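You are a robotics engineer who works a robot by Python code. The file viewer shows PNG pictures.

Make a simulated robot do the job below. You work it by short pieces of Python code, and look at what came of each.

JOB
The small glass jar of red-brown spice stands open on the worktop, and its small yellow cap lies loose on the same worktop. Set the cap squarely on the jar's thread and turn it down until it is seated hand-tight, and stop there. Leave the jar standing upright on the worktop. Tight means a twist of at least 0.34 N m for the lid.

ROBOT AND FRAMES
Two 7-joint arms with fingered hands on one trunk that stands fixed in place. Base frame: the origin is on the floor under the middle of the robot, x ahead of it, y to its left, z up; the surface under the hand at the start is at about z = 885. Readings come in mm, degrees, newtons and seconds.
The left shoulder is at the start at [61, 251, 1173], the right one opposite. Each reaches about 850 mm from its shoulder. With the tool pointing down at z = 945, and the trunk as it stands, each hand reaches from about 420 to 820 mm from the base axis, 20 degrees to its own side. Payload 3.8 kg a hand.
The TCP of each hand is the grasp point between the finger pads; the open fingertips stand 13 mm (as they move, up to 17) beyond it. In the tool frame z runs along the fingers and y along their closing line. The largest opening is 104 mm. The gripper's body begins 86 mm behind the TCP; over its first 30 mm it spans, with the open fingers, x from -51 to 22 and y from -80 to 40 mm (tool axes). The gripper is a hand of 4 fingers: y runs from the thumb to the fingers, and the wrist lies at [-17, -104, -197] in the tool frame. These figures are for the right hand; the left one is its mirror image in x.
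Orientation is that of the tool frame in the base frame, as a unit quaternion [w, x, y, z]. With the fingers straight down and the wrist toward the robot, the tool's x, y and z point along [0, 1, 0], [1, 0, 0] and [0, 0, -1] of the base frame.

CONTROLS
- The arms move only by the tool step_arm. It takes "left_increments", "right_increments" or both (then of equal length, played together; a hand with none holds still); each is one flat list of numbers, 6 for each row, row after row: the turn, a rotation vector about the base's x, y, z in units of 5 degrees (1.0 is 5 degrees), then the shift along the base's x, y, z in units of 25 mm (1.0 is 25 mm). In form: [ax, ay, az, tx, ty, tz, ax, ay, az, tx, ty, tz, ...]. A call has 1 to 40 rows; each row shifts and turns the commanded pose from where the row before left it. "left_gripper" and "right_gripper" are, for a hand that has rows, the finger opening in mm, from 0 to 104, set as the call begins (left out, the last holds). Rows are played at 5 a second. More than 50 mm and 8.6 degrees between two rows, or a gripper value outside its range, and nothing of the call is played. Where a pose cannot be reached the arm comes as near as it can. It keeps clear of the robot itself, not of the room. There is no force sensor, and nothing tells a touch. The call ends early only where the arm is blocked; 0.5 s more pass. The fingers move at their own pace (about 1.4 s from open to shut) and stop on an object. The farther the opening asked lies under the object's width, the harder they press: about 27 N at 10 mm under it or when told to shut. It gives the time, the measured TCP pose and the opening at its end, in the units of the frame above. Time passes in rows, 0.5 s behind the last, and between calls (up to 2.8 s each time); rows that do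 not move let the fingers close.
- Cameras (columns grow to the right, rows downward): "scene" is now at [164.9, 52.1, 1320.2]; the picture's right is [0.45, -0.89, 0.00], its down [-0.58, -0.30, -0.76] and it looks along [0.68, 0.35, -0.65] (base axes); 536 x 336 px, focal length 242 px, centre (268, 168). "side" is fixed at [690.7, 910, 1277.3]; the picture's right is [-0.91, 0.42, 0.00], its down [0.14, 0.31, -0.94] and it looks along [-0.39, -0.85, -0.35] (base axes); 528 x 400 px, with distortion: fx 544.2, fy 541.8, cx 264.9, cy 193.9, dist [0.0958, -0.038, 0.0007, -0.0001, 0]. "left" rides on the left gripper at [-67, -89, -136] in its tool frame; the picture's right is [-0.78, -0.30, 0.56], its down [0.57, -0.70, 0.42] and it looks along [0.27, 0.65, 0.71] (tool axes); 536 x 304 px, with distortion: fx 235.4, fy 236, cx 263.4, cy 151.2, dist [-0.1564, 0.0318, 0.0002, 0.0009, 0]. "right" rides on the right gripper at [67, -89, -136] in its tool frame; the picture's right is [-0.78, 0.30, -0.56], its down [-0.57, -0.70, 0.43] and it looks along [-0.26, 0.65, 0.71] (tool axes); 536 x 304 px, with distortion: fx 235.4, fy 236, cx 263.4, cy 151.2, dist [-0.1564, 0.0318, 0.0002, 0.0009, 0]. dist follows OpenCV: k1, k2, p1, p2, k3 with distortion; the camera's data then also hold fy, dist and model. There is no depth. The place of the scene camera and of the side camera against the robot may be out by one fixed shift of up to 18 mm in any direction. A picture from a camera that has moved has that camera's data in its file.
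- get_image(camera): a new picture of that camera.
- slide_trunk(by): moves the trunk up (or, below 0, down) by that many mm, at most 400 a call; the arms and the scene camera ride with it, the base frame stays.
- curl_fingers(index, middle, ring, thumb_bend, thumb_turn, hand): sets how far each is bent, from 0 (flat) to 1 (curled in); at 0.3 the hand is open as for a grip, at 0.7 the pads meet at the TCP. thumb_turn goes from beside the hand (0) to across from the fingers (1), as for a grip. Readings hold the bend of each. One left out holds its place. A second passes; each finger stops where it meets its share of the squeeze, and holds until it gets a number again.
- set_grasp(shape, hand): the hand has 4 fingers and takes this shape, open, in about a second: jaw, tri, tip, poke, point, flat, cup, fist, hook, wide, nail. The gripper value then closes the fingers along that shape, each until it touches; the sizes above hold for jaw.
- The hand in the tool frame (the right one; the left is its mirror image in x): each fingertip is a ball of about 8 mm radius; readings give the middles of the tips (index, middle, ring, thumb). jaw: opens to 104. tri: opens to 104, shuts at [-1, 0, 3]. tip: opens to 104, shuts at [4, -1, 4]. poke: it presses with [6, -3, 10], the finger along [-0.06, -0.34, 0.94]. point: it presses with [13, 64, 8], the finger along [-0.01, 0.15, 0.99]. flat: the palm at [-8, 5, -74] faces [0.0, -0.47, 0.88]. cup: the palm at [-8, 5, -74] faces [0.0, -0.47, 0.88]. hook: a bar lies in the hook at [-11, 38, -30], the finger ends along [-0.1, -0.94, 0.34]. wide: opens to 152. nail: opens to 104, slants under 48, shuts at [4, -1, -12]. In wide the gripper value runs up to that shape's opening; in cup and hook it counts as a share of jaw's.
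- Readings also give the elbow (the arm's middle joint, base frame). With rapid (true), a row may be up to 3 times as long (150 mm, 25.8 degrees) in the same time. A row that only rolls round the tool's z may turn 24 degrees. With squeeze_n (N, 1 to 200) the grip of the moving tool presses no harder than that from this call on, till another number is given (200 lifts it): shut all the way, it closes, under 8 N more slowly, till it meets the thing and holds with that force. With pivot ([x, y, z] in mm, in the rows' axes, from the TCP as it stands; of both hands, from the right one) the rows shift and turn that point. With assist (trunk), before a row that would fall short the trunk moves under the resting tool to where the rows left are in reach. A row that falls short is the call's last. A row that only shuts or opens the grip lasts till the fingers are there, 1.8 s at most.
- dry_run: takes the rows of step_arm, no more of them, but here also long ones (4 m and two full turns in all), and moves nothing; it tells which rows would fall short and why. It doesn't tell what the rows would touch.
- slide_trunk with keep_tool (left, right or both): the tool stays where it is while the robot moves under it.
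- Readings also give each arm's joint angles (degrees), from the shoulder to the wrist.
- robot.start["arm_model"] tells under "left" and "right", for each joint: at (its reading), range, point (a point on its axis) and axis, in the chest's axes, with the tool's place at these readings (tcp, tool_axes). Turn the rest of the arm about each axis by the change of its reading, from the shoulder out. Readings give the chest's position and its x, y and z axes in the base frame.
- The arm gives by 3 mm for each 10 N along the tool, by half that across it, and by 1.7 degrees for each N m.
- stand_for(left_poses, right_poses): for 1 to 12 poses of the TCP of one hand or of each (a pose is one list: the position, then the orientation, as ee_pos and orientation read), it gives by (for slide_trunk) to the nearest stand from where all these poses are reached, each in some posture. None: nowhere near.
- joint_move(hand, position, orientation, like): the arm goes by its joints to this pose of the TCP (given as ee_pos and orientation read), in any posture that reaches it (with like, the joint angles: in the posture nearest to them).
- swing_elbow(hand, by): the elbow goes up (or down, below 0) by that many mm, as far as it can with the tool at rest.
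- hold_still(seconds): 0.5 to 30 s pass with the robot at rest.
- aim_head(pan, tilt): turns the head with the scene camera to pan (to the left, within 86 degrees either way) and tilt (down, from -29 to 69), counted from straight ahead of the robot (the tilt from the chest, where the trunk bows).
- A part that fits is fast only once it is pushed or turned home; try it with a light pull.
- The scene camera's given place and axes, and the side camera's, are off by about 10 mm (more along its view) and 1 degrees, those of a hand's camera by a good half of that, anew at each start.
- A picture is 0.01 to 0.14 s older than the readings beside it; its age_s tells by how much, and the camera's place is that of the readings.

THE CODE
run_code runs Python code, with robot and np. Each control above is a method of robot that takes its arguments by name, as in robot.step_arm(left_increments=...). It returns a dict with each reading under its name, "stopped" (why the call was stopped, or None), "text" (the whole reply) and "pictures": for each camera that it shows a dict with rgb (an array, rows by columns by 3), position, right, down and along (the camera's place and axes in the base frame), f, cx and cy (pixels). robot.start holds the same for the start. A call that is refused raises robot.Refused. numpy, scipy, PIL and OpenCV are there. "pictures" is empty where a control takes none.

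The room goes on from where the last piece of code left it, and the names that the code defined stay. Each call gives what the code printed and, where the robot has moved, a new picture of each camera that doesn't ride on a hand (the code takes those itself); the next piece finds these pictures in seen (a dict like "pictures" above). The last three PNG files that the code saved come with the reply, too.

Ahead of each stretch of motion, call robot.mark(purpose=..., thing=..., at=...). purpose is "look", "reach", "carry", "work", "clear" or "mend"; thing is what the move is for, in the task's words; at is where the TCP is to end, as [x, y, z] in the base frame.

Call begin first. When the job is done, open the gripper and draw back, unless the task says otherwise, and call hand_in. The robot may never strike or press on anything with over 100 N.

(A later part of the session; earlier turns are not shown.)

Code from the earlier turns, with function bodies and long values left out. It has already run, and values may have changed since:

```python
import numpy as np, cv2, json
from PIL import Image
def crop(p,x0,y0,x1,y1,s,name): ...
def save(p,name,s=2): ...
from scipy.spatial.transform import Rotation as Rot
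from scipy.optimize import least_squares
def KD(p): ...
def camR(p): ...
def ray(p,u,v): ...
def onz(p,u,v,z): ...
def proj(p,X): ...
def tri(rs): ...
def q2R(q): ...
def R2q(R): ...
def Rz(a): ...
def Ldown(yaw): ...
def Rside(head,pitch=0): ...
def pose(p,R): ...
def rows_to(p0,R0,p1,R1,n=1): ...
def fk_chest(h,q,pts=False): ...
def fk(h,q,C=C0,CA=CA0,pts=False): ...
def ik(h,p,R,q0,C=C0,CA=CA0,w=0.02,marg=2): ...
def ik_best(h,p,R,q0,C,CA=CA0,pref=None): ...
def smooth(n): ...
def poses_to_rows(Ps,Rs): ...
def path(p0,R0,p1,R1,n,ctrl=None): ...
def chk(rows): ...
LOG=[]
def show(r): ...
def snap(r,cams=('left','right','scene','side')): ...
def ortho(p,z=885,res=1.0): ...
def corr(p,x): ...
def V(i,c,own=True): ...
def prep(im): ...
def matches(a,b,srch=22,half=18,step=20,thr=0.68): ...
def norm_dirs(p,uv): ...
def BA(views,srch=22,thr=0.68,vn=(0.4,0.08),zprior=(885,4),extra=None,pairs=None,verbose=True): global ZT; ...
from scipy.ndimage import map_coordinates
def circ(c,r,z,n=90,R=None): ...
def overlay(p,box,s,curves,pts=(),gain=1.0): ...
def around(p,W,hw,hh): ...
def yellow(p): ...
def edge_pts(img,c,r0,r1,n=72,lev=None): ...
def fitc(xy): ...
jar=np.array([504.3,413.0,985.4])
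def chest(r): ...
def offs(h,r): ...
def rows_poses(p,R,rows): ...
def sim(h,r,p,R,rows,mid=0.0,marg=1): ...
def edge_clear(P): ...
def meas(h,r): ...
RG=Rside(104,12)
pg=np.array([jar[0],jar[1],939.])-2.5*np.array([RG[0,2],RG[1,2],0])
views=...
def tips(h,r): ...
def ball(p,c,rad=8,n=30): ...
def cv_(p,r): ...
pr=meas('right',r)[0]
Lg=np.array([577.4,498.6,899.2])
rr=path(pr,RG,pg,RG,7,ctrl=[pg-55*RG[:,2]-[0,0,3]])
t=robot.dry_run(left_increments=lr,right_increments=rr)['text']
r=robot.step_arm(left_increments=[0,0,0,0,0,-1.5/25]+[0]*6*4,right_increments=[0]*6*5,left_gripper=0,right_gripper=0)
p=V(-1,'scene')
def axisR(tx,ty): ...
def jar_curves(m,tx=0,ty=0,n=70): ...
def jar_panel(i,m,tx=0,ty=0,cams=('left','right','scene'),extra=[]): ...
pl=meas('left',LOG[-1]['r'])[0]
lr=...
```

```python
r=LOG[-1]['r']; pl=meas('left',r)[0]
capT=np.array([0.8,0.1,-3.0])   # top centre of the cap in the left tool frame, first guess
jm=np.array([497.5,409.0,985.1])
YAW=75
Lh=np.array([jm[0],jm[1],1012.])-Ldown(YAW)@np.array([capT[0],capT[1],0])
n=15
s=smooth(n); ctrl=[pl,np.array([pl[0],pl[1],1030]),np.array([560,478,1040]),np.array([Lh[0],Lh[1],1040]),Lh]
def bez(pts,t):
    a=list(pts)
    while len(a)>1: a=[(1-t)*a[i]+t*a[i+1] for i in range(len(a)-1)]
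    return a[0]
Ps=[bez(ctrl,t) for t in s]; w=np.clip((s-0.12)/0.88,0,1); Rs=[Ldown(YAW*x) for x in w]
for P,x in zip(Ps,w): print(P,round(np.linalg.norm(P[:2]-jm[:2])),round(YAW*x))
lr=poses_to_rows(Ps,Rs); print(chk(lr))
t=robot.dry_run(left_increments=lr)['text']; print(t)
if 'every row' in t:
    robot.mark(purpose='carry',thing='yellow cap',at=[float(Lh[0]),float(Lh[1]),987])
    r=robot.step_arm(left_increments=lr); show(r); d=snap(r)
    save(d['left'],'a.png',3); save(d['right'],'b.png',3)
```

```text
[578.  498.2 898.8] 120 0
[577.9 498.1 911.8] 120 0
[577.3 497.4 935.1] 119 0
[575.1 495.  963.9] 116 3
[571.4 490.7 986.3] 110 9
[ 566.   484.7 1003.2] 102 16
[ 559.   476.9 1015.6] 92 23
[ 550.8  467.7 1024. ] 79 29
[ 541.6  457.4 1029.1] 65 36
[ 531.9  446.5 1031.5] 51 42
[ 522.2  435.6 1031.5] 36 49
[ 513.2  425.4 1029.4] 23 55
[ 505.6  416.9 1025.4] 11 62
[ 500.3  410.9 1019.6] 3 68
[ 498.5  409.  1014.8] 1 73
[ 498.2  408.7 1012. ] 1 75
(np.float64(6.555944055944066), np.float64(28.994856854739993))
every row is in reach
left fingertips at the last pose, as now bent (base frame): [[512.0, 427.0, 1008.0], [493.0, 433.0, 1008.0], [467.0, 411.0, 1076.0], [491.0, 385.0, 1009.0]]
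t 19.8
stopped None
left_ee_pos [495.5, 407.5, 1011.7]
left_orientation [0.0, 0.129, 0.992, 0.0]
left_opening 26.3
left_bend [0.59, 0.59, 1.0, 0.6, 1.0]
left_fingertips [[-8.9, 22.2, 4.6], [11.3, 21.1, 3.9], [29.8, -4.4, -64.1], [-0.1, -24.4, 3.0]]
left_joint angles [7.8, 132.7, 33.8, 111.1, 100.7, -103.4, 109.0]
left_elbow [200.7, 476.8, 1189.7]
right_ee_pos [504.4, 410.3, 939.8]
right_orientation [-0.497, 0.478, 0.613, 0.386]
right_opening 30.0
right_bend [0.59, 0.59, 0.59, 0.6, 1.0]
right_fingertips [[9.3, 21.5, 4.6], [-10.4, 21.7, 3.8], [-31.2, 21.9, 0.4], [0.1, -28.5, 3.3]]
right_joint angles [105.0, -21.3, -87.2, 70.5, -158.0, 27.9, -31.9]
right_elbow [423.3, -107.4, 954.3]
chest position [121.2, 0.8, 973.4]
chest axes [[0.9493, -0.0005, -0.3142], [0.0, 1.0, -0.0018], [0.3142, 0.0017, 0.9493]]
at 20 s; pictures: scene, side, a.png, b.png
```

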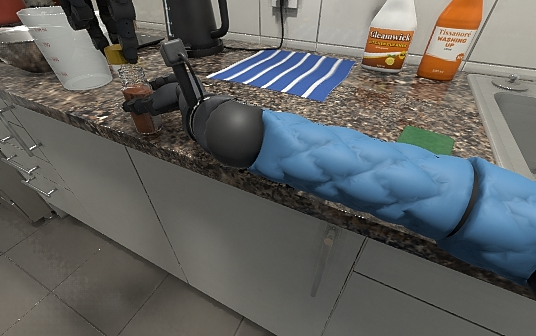

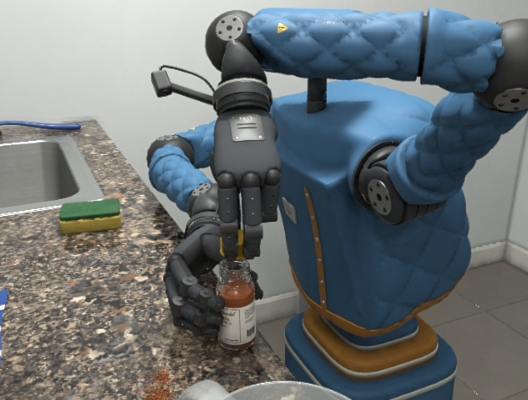

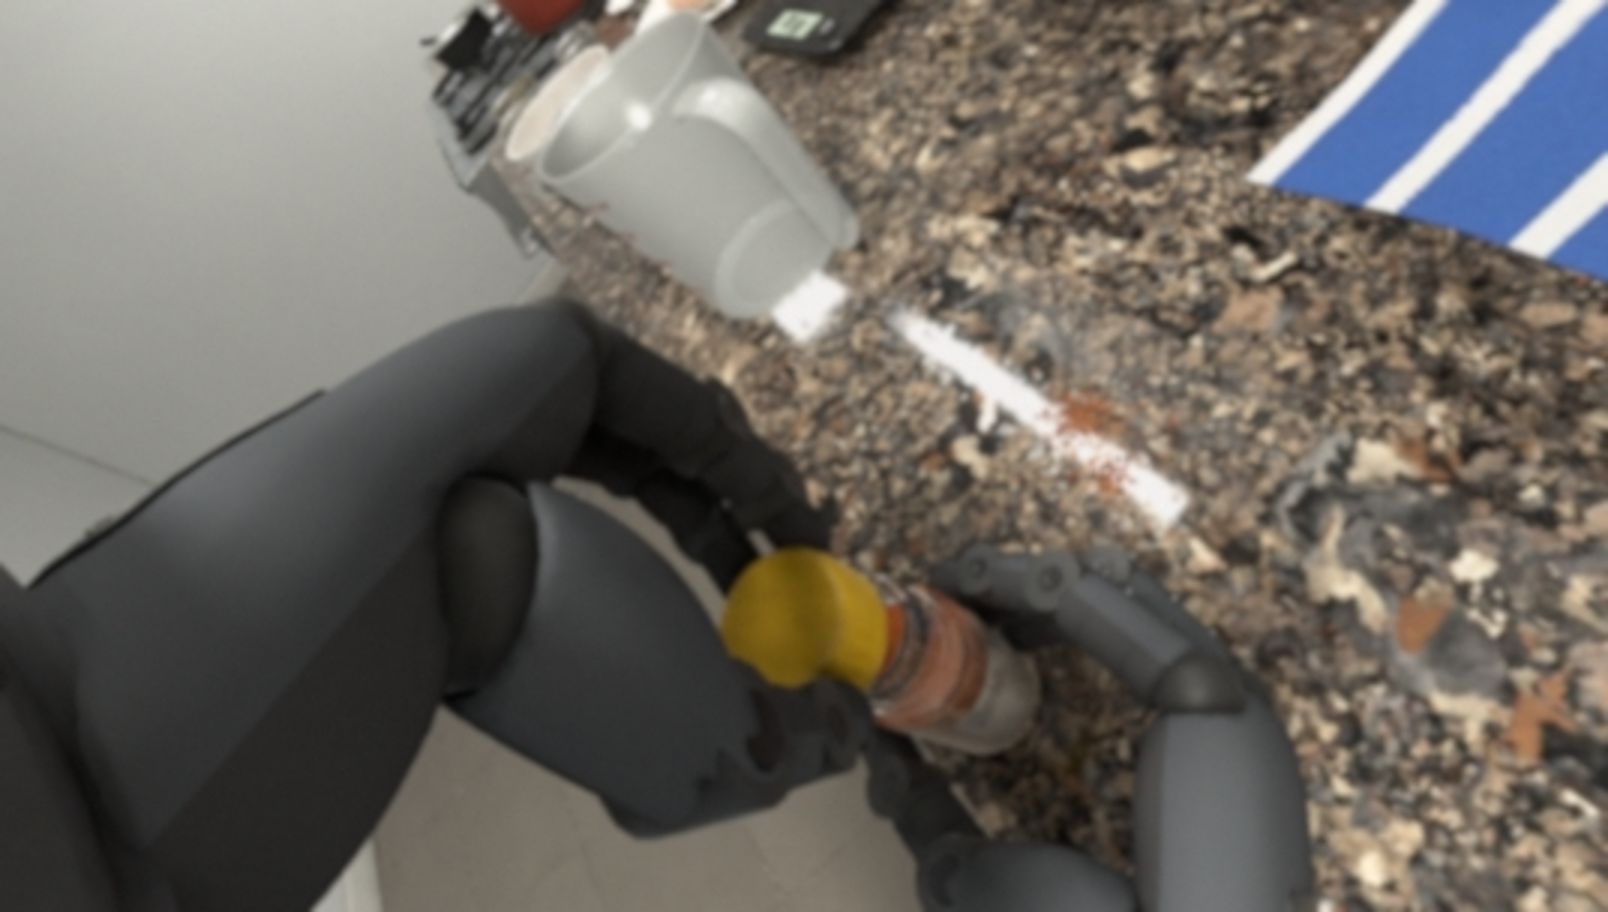

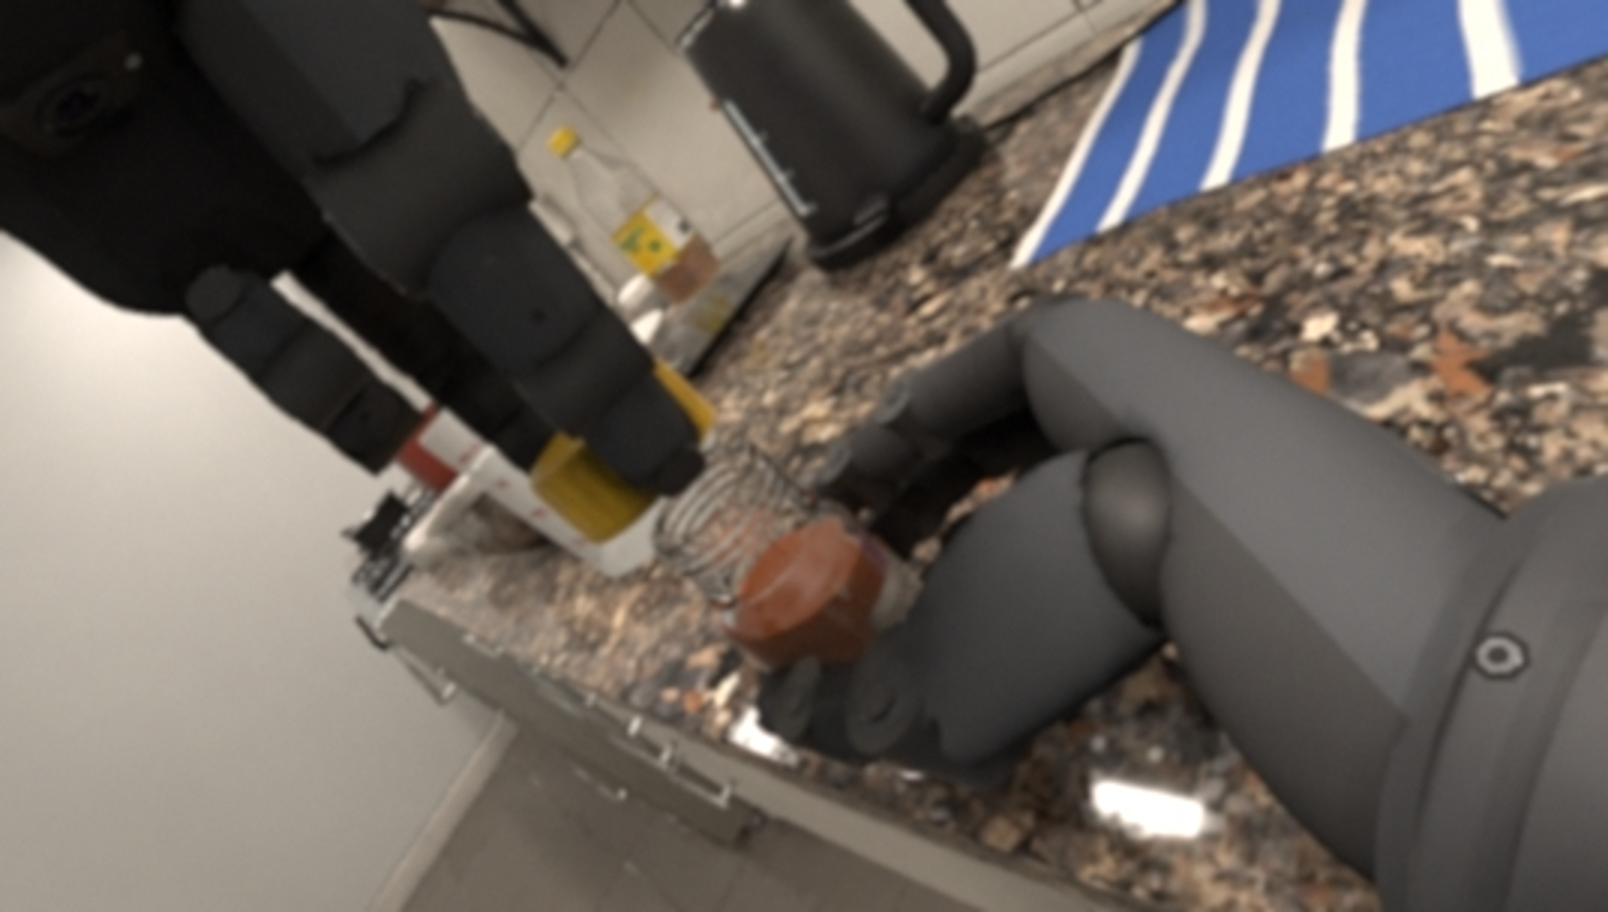

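```python
views=views+[(6,'left'),(6,'right'),(6,'scene'),(5,'left'),(4,'left')]
BA(views,srch=5,thr=0.65,pairs=lambda a,b:a in views[:2] or b==(0,'side') or a==(0,'right'))
r=LOG[6]['r']
def cap_curves(top,tx=0,ty=0,rad=19,h=17,n=70):
    R=axisR(tx,ty);a=R[:,2];top=np.array(top,float);b=top-h*a
    return [(circ(top,rad,top[2],n,R),(255,0,255)),(circ(b,rad,b[2],n,R),(0,255,255))]
pl,Rl=meas('left',r); ct=pl+Rl@capT; print(ct)
def panel(i,curves,c0,mm=50,cams=('left','right','scene','side'),size=720,gain=1.4,fresh=None):
    ims=[]
    for c in cams:
        p=V(i,c); dist=np.linalg.norm(np.array(c0)-p['position']); hw=int(min(150,mm*p['f']/dist)); s=max(1,int(np.ceil(size/2/hw)))
        im=overlay(p,around(p,np.array(c0),hw,hw),s,curves,gain=gain)
        ims.append(cv2.resize(im,(size,size),interpolation=cv2.INTER_AREA))
    return np.vstack([np.hstack(ims[:2]),np.hstack(ims[2:])]) if len(ims)==4 else np.hstack(ims)
Image.fromarray(panel(6,jar_curves(jm)+cap_curves(ct),[497,409,955],mm=80)).save('a.png')
Image.fromarray(panel(6,[],[497,409,990],mm=45)).save('b.png')
```

```text
left [-0.7  -6.38  6.54 -0.12 -0.52  0.23] +- [0.56 0.58 0.52 0.06 0.07 0.07]
right [-4.94 -2.07 -6.2  -0.11 -1.06 -0.45] +- [0.58 0.7  0.51 0.06 0.08 0.07]
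scene [-11.39  -0.44  13.55   0.17   0.5    0.09] +- [0.8  0.88 0.73 0.06 0.08 0.07]
side [-5.4   5.41  1.58 -0.69  0.39  0.09] +- [0.95 0.86 1.04 0.04 0.08 0.04]
ZT 885.0 +- 0.8
(1, 'left') [-0.07 -0.16 -0.47 -0.03  0.   -0.04]
(3, 'left') [-0.17  0.36 -0.2  -0.01 -0.04  0.06]
(0, 'left') [ 0.26  0.14 -0.13 -0.01  0.06  0.06]
(0, 'right') [-0.1   0.01 -0.22  0.03 -0.13  0.02]
(0, 'scene') [-0.04  0.04  0.08 -0.    0.01 -0.01]
(0, 'side') [-0.  0.  0. -0.  0.  0.]
(1, 'right') [-0.03 -0.04 -0.06  0.01 -0.01  0.02]
(3, 'right') [-0.07 -0.07  0.19 -0.01  0.01 -0.01]
(2, 'scene') [ 0.02 -0.1   0.   -0.    0.    0.01]
(2, 'left') [ 0.4  -0.29  1.25 -0.01 -0.04 -0.08]
(6, 'left') [-0.25  0.03 -0.25  0.02  0.01 -0.  ]
(6, 'right') [ 0.13  0.07  0.01 -0.03  0.09 -0.05]
(6, 'scene') [-0.    0.06 -0.06  0.01 -0.01 -0.  ]
(5, 'left') [-0.03 -0.22  0.38  0.01 -0.02  0.04]
(4, 'left') [-0.14  0.05 -0.49  0.03 -0.   -0.03]
[((1, 'left'), (3, 'left'), 89, np.float64(0.14)), ((1, 'left'), (0, 'left'), 109, np.float64(0.18)), ((1, 'left'), (0, 'right'), 96, np.float64(0.1)), ((1, 'left'), (0, 'scene'), 126, np.float64(0.17)), ((1, 'left'), (0, 'side'), 94, np.float64(0.09)), ((1, 'left'), (1, 'right'), 23, np.float64(0.27)), ((1, 'left'), (3, 'right'), 20, np.float64(0.23)), ((1, 'left'), (2, 'scene'), 123, np.float64(0.16)), ((1, 'left'), (2, 'left'), 175, np.float64(0.17)), ((1, 'left'), (6, 'left'), 76, np.float64(0.18)), ((1, 'left'), (6, 'right'), 42, np.float64(0.15)), ((1, 'left'), (6, 'scene'), 28, np.float64(0.34)), ((1, 'left'), (5, 'left'), 52, np.float64(0.14)), ((1, 'left'), (4, 'left'), 46, np.float64(0.14)), ((3, 'left'), (0, 'left'), 60, np.float64(0.24)), ((3, 'left'), (0, 'right'), 56, np.float64(0.18)), ((3, 'left'), (0, 'scene'), 62, np.float64(0.21)), ((3, 'left'),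 (0, 'side'), 50, np.float64(0.13)), ((3, 'left'), (1, 'right'), 15, np.float64(0.37)), ((3, 'left'), (3, 'right'), 10, np.float64(0.31)), ((3, 'left'), (2, 'scene'), 65, np.float64(0.22)), ((3, 'left'), (2, 'left'), 89, np.float64(0.21)), ((3, 'left'), (6, 'left'), 51, np.float64(0.15)), ((3, 'left'), (6, 'right'), 19, np.float64(0.3)), ((3, 'left'), (6, 'scene'), 10, np.float64(0.29)), ((3, 'left'), (5, 'left'), 56, np.float64(0.16)), ((3, 'left'), (4, 'left'), 55, np.float64(0.13)), ((0, 'left'), (0, 'side'), 171, np.float64(0.2)), ((0, 'right'), (0, 'scene'), 217, np.float64(0.18)), ((0, 'right'), (0, 'side'), 191, np.float64(0.16)), ((0, 'right'), (1, 'right'), 22, np.float64(0.29)), ((0, 'right'), (3, 'right'), 10, np.float64(0.21)), ((0, 'right'), (2, 'scene'), 215, np.float64(0.2)), ((0, 'right'), (2, 'left'), 98, np.float64(0.19)), ((0, 'right'), (6, 'left'), 51, np.float64(0.18)), ((0, 'right'), (6, 'right'), 32, np.float64(0.21)), ((0, 'right'), (6, 'scene'), 42, np.float64(0.27)), ((0, 'right'), (5, 'left'), 37, np.float64(0.14)), ((0, 'right'), (4, 'left'), 36, np.float64(0.22)), ((0, 'scene'), (0, 'side'), 213, np.float64(0.14))]
[ 494.8  407.8 1014.7]
at 20 s; pictures: a.png, b.png
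```

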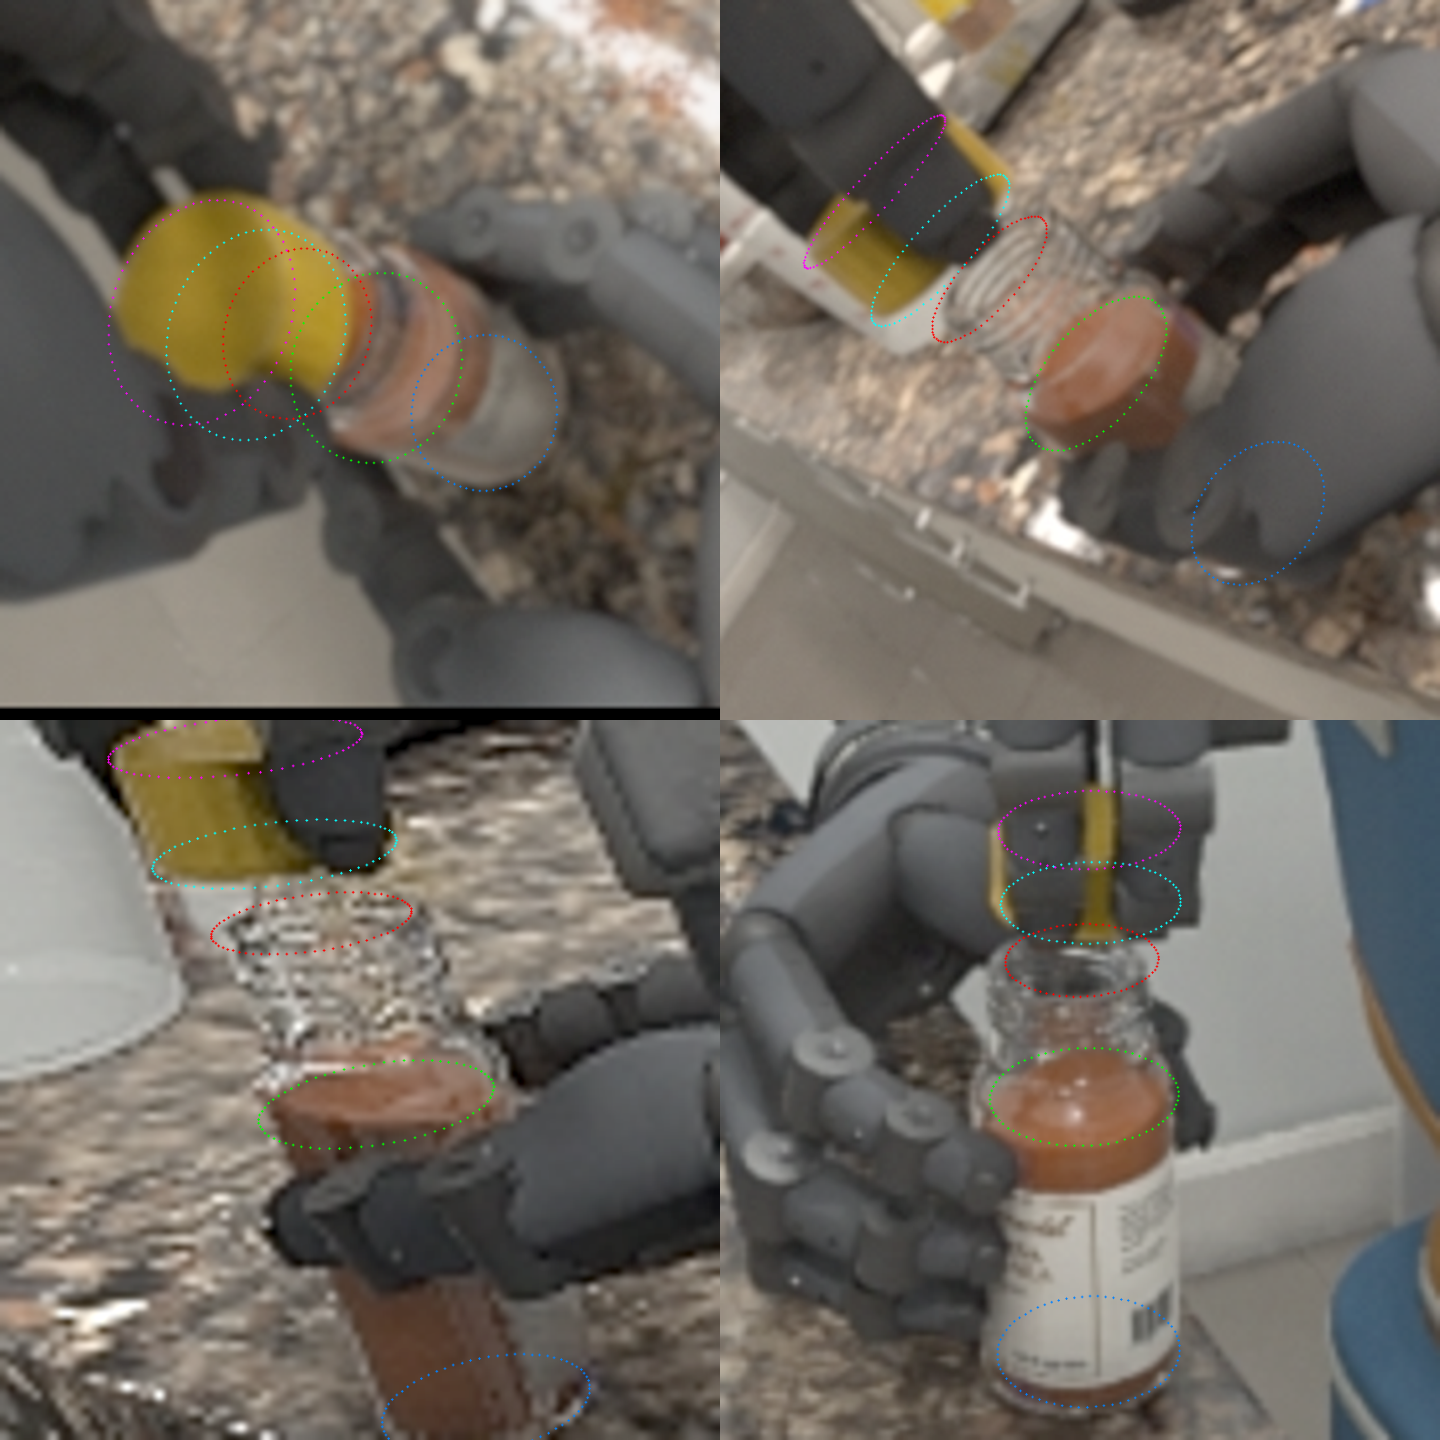

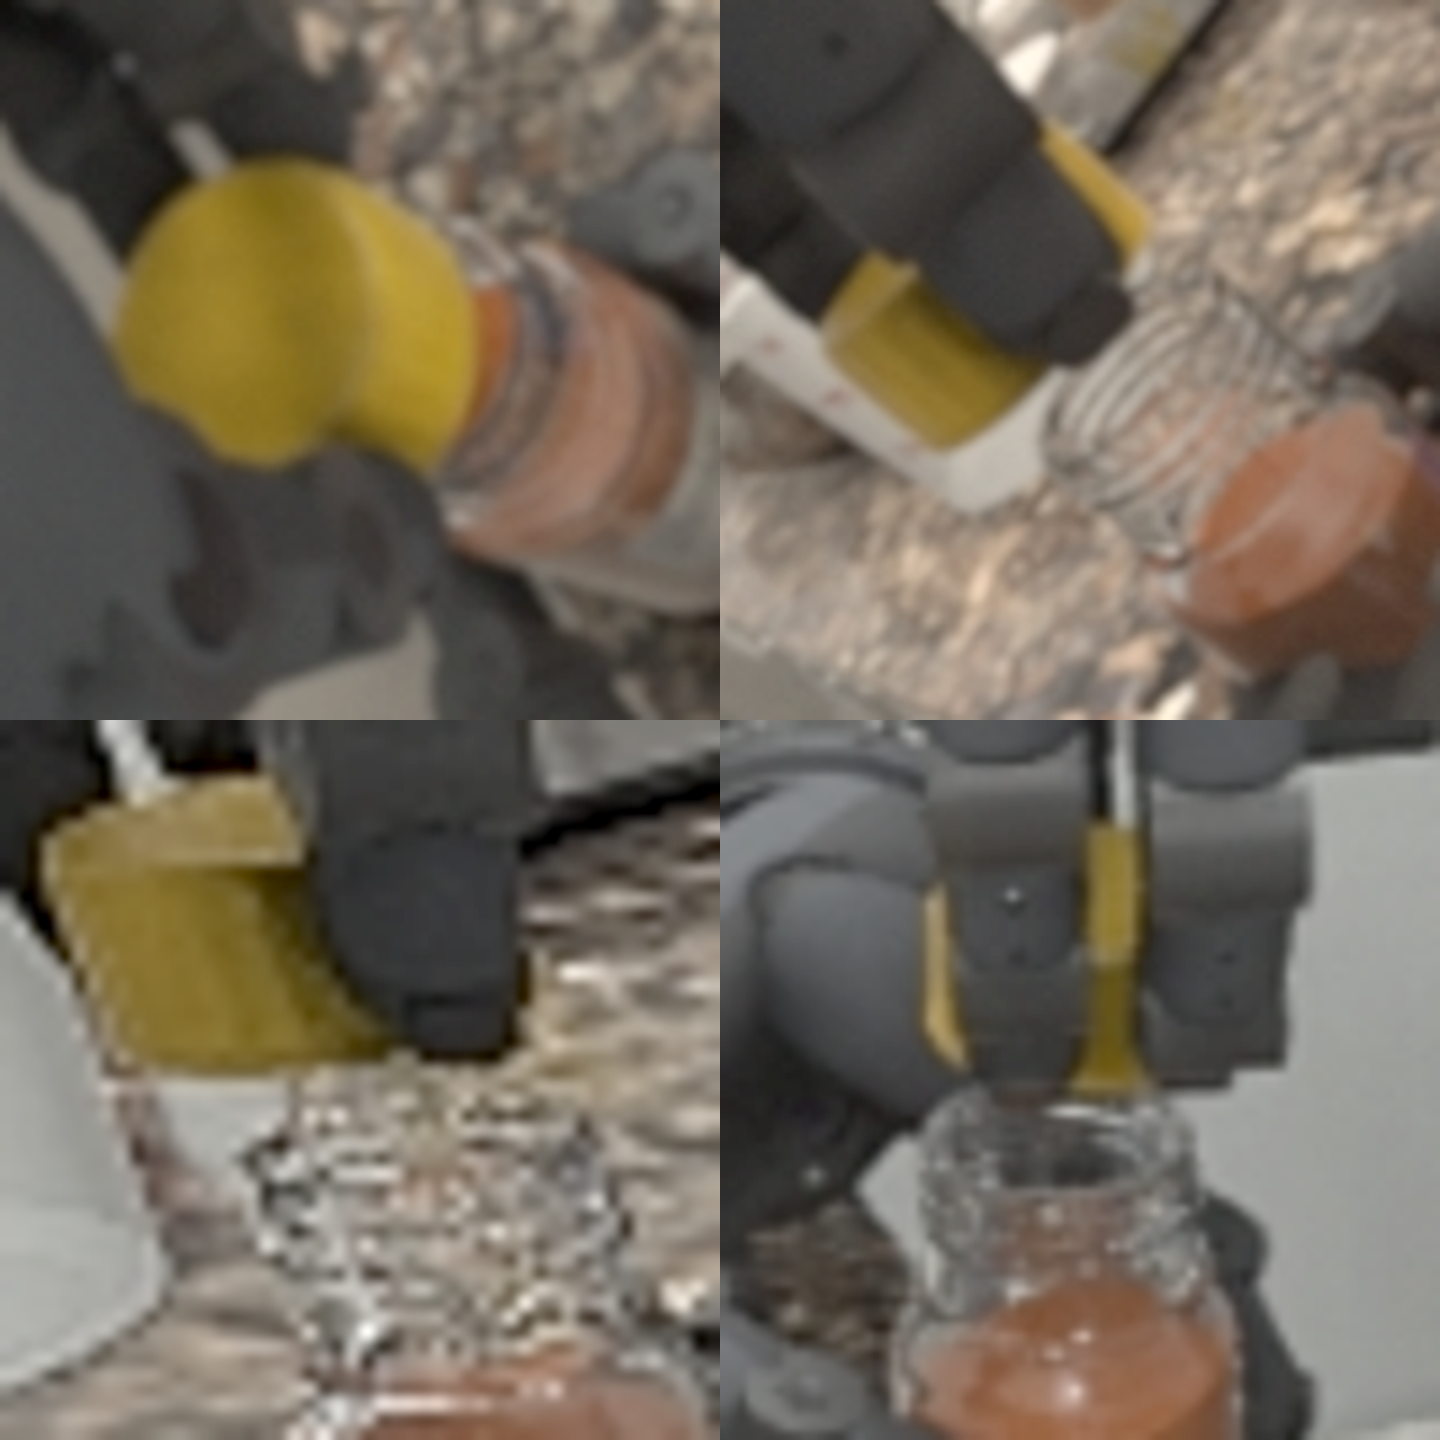

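```python
def tile_info(i,c,c0,mm,size=720):
    p=V(i,c); dist=np.linalg.norm(np.array(c0)-p['position']); hw=int(min(150,mm*p['f']/dist)); b=around(p,np.array(c0),hw,hw)
    return b,(b[2]-b[0])/size,(b[3]-b[1])/size
def t2i(i,c,c0,mm,pts,size=720):
    b,kx,ky=tile_info(i,c,c0,mm,size); pts=np.array(pts,float)%size
    return np.c_[b[0]+(pts[:,0]+0.5)*kx-0.5,b[1]+(pts[:,1]+0.5)*ky-0.5]
def hull_dist(uv,pts):
    h=cv2.convexHull(uv.astype(np.float32),returnPoints=False)[:,0]; H=uv[h]
    a=H;b=np.roll(H,-1,0);e=b-a;L=np.linalg.norm(e,axis=1);ok=L>1e-6;a,e,L=a[ok],e[ok],L[ok]
    n=np.c_[e[:,1],-e[:,0]]/L[:,None]; n*=np.sign(((a-H.mean(0))*n).sum(1))[:,None]
    D=((pts[:,None]-a[None])*n[None]).sum(2); k=D.argmax(1); return D.max(1),n[k]
def cap_model(x,n=120):
    R=axisR(x[3],x[4]);a=R[:,2];top=np.array(x[:3]);rad,h=x[5],x[6]
    cs=[(top,rad-0.8),(top-0.8*a,rad),(top-h*a,rad)]
    return np.vstack([circ(c,rr_,c[2],n,R) for c,rr_ in cs])
def refine(img,pts,nrm,w=2.0):
    out=[]
    t=np.arange(-w,w+1e-6,0.1)
    for p_,n_ in zip(pts,nrm):
        tg=np.array([-n_[1],n_[0]]);f=0
        for s_ in(-0.7,0,0.7):
            q=p_+s_*tg+t[:,None]*n_; f=f+map_coordinates(img,[q[:,1],q[:,0]],order=3,mode='nearest')
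        g=np.gradient(f); out.append(p_+t[g.argmin()]*n_)
    return np.array(out)
c0=[497,409,990]
man={'left':[(120,340),(128,290),(150,245),(185,200),(230,168),(280,157),(330,165),(380,190),(420,218),(450,255),(472,320),(473,380),(458,430),(440,462)],
'right':[(826,325),(845,290),(866,260),(840,365),(875,398),(910,428),(960,440),(990,418),(1020,395),(1065,140),(1100,175),(1135,208),(1147,238)],
'scene':[(55,840),(100,812),(190,783),(240,776),(62,915),(85,965),(110,1020),(160,1068),(220,1076),(280,1070),(340,1062),(532,990)],
'side':[(924,920),(924,970),(926,1020),(945,1055),(1105,1093),(1125,1090),(1112,826)]}
def fit_cap(i,PT,x0,fix=None,it=3,tilt_sd=5):
    x=np.array(x0,float)
    for k in range(it):
        def f(x):
            out=[]
            for c,pts in PT.items():
                p=V(i,c); sc=np.linalg.norm(x[:3]-p['position'])/p['f']
                out.append(hull_dist(proj(p,cap_model(x)),pts)[0]*sc/max(0.3,0.35*sc))
            out.append((x[3:5]-x0[3:5])/tilt_sd); out.append((x[5:7]-x0[5:7])/(np.array([1,1.]) if fix is None else 0.02))
            return np.concatenate(out)
        s=least_squares(f,x,loss='soft_l1',diff_step=None,x_scale=1.0,jac='3-point'); x=s.x
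        if k<it-1:
            PT={c:refine(yellow(V(i,c)),pts,hull_dist(proj(V(i,c),cap_model(x)),pts)[1],1.5) for c,pts in PT.items()}
    return x,s,PT
PT={c:t2i(6,c,c0,45,v) for c,v in man.items()}
xc,s,PT=fit_cap(6,PT,np.r_[ct,0,0,19,17])
np.set_printoptions(precision=2)
print(xc,np.sqrt(np.diag(np.linalg.inv(s.jac.T@s.jac))),s.fun)
print('cap top in tool',Rl.T@(xc[:3]-pl),'axis',Rl.T@axisR(*xc[3:5])[:,2])
Image.fromarray(panel(6,cap_curves(xc[:3],*xc[3:7]),c0,mm=45)).save('a.png')
ims=[]
for i in (0,6):
    p=V(i,'side'); ims.append(overlay(p,(200,250,270,360),10,[],gain=1.2))
Image.fromarray(np.hstack(ims)).save('b.png')
```

```text
[ 496.44  407.98 1015.96   -0.23    0.47   19.13   17.25] [0.14 0.19 0.24 0.66 0.73 0.1  0.29] [-1.42 -0.91  0.16 -0.29 -2.51 -0.32  0.56 -0.71  0.66  0.64 -0.39  1.09
 -0.46 -1.04  0.15  0.75  1.08 -0.23  0.12 -0.46 -0.13 -0.65 -3.44 -0.34
  0.22 -0.77 -0.41 -0.33 -0.28  0.78 -0.26  2.42  2.27  1.85  0.65  1.09
  0.86  0.64  3.15  0.45  0.24  0.83 -0.31 -0.06  0.53  0.62 -0.05  0.09
  0.13  0.25]
cap top in tool [-0.79  0.7  -4.26] axis [ 0.01  0.01 -1.  ]
at 20 s; pictures: a.png, b.png
```

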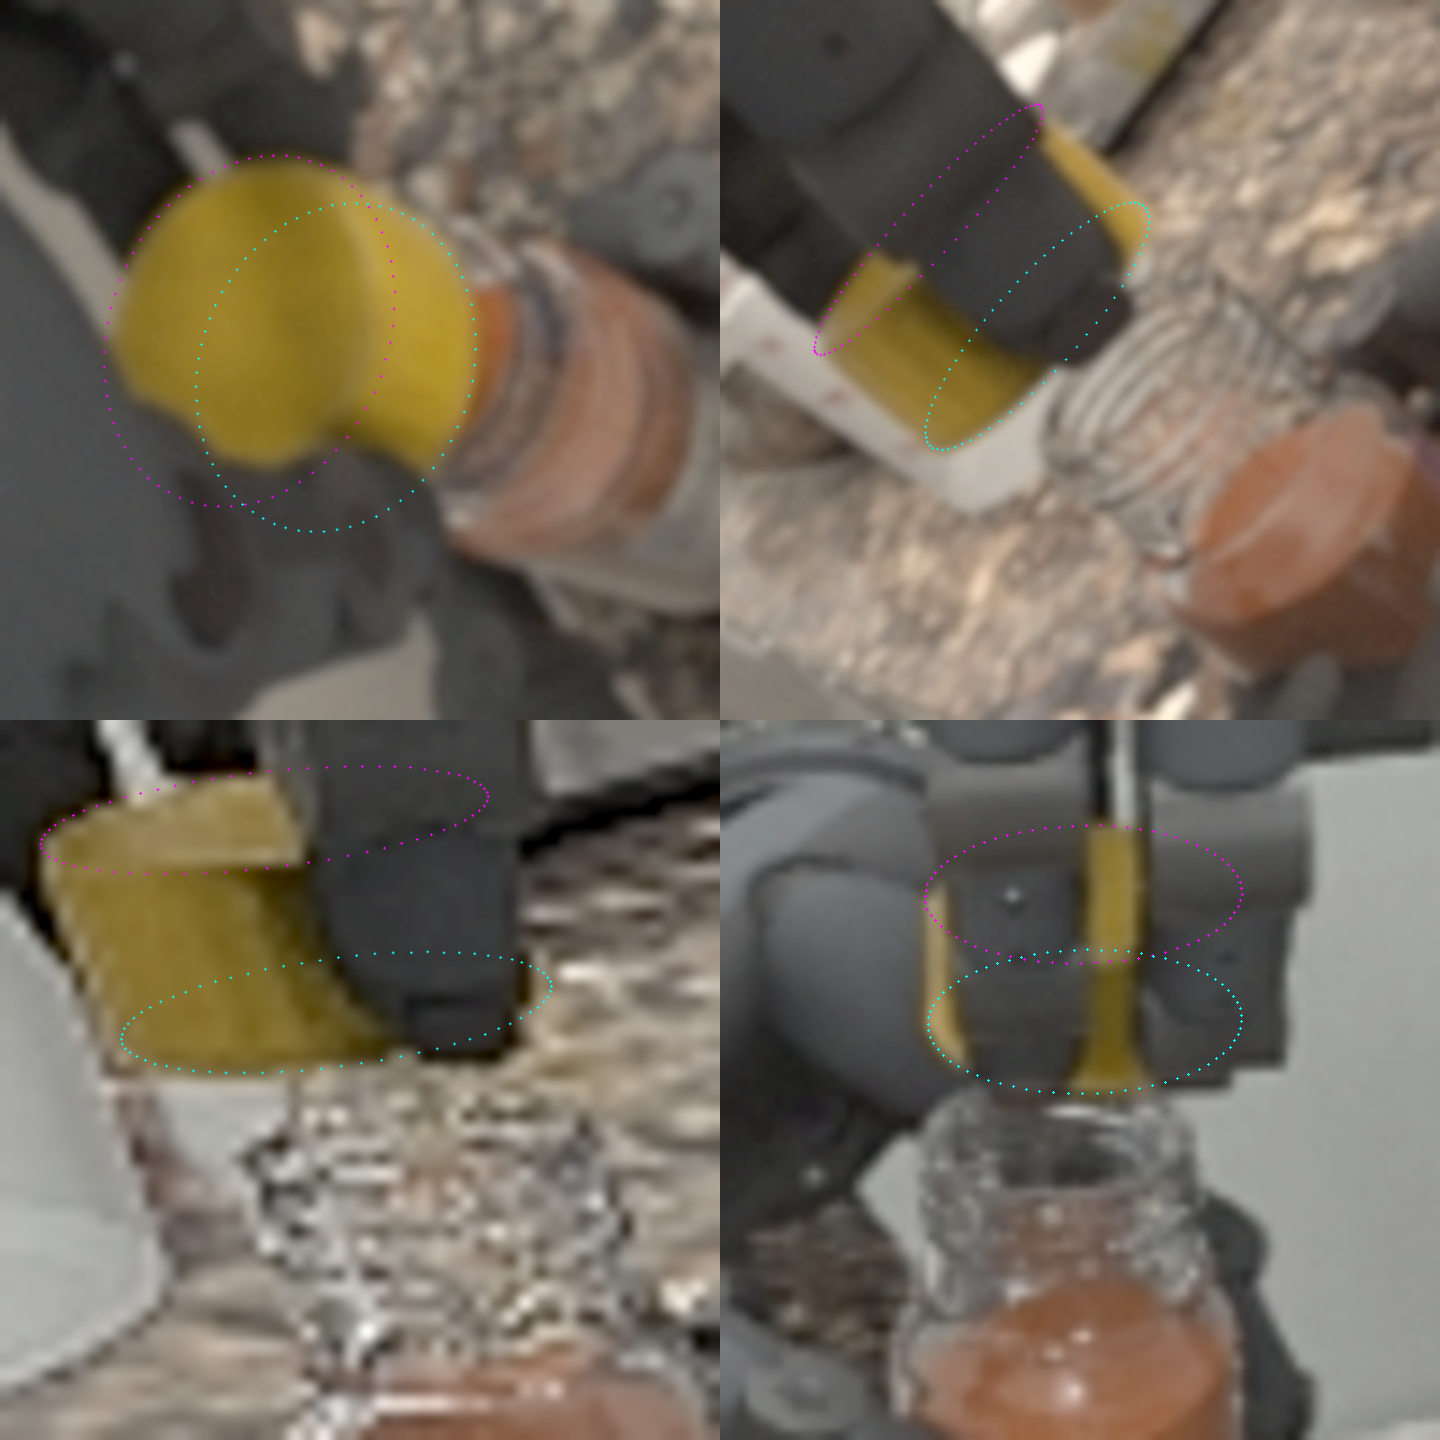

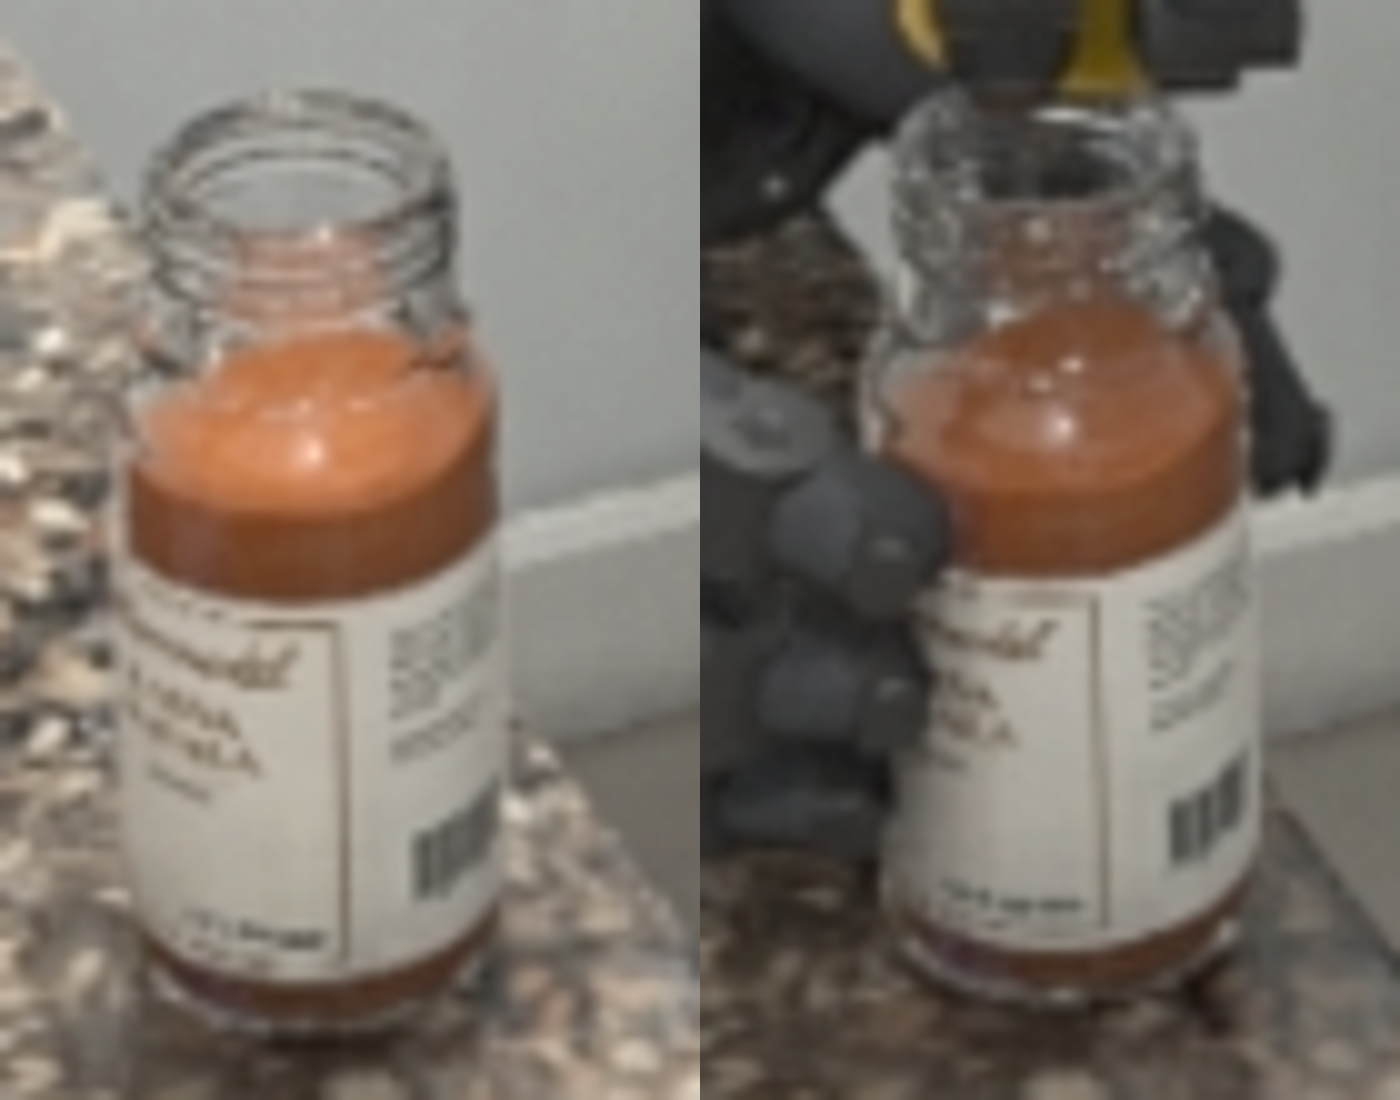

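```python
# jar model from the free-standing views
m0=tri([ray(V(1,'left'),290+1070/8-0.5,190+440/8-0.5),ray(V(0,'side'),200+302/10-0.5,250+163/10-0.5)]);print(m0)
PROF=[(0,15.6),(-1,16.0),(-4,16.8),(-12,16.8),(-16,16.0),(-20,16.0),(-24,19.0),(-29,21.2),(-95,21.2),(-100,18)]
def jar_sil(p,m,tx=0,ty=0):
    R=axisR(tx,ty);a=R[:,2];m=np.array(m,float);hs=np.linspace(0,-100,101);rs=np.interp(-hs,[-h for h,_ in PROF],[q for _,q in PROF]);out=[]
    for h,rad in zip(hs,rs):
        c=m+h*a;v=p['position']-c;v=v-a*(v@a);dn=np.linalg.norm(v);v/=dn;w=np.cross(a,v);cs=rad/dn;sn=np.sqrt(1-cs*cs)
        out+= [c+rad*(cs*v+sn*w),c+rad*(cs*v-sn*w)]
    return np.array(out)
def jar_full(p,m,tx=0,ty=0):
    R=axisR(tx,ty);a=R[:,2];m=np.array(m,float);out=[(jar_sil(p,m,tx,ty),(255,255,0))]
    for h,rad,col in((0,15.6,(255,0,0)),(-33,19.7,(0,255,0)),(-43.5,21.2,(0,255,255)),(-90.5,21.2,(0,255,255))):
        c=m+h*a; out.append((circ(c,rad,c[2],60,R),col))
    return out
def jp(lst,m,tx=0,ty=0,mm=62,size=720,dz=-45):
    ims=[]
    for i,c in lst:
        p=V(i,c); ims.append(panel(i,jar_full(p,m,tx,ty),np.array(m)+[0,0,dz],mm=mm,cams=(c,),size=size))
    return np.vstack([np.hstack(ims[:2]),np.hstack(ims[2:])])
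Image.fromarray(jp([(0,'side'),(2,'scene'),(4,'right'),(3,'left')],m0[0])).save('a.png')
Image.fromarray(jp([(6,'side'),(6,'scene'),(6,'right'),(6,'left')],[499.5,408.3,985.3],0.7,0)).save('b.png')
```

```text
(array([506.89, 413.47, 985.15]), [np.float64(0.8093603306920087), np.float64(0.8093603306919335)])
code27:8: RuntimeWarning: invalid value encountered in sqrt
  c=m+h*a;v=p['position']-c;v=v-a*(v@a);dn=np.linalg.norm(v);v/=dn;w=np.cross(a,v);cs=rad/dn;sn=np.sqrt(1-cs*cs)
Traceback (most recent call last):
  File "code27", line 21, in <module>
    Image.fromarray(jp([(0,'side'),(2,'scene'),(4,'right'),(3,'left')],m0[0])).save('a.png')
                    ~~^^^^^^^^^^^^^^^^^^^^^^^^^^^^^^^^^^^^^^^^^^^^^^^^^^^^^^^
  File "code27", line 19, in jp
    p=V(i,c); ims.append(panel(i,jar_full(p,m,tx,ty),np.array(m)+[0,0,dz],mm=mm,cams=(c,),size=size))
                         ~~~~~^^^^^^^^^^^^^^^^^^^^^^^^^^^^^^^^^^^^^^^^^^^^^^^^^^^^^^^^^^^^^^^^^^^^^^
  File "code25", line 13, in panel
    im=overlay(p,around(p,np.array(c0),hw,hw),s,curves,gain=gain)
  File "code15", line 15, in overlay
    for u in uv: cv2.circle(im,(int(round(u[0])),int(round(u[1]))),1,col,-1)
                                    ~~~~~^^^^^^
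ValueError: cannot convert float NaN to integer
at 20 s; pictures: none, as the robot has not moved
```

```python
_js=jar_sil
def jar_sil2(p,m,tx=0,ty=0):
    with np.errstate(invalid='ignore'): a=_js(p,m,tx,ty)
    a=a[np.isfinite(a).all(1)]
    return a if len(a) else np.array([m],float)
jar_sil=jar_sil2
Image.fromarray(jp([(0,'side'),(2,'scene'),(4,'right'),(3,'left')],m0[0])).save('a.png')
Image.fromarray(jp([(6,'side'),(6,'scene'),(6,'right'),(6,'left')],[500.5,408.3,985.3],0.7,0)).save('b.png')
```

```text
at 20 s; pictures: a.png, b.png
```

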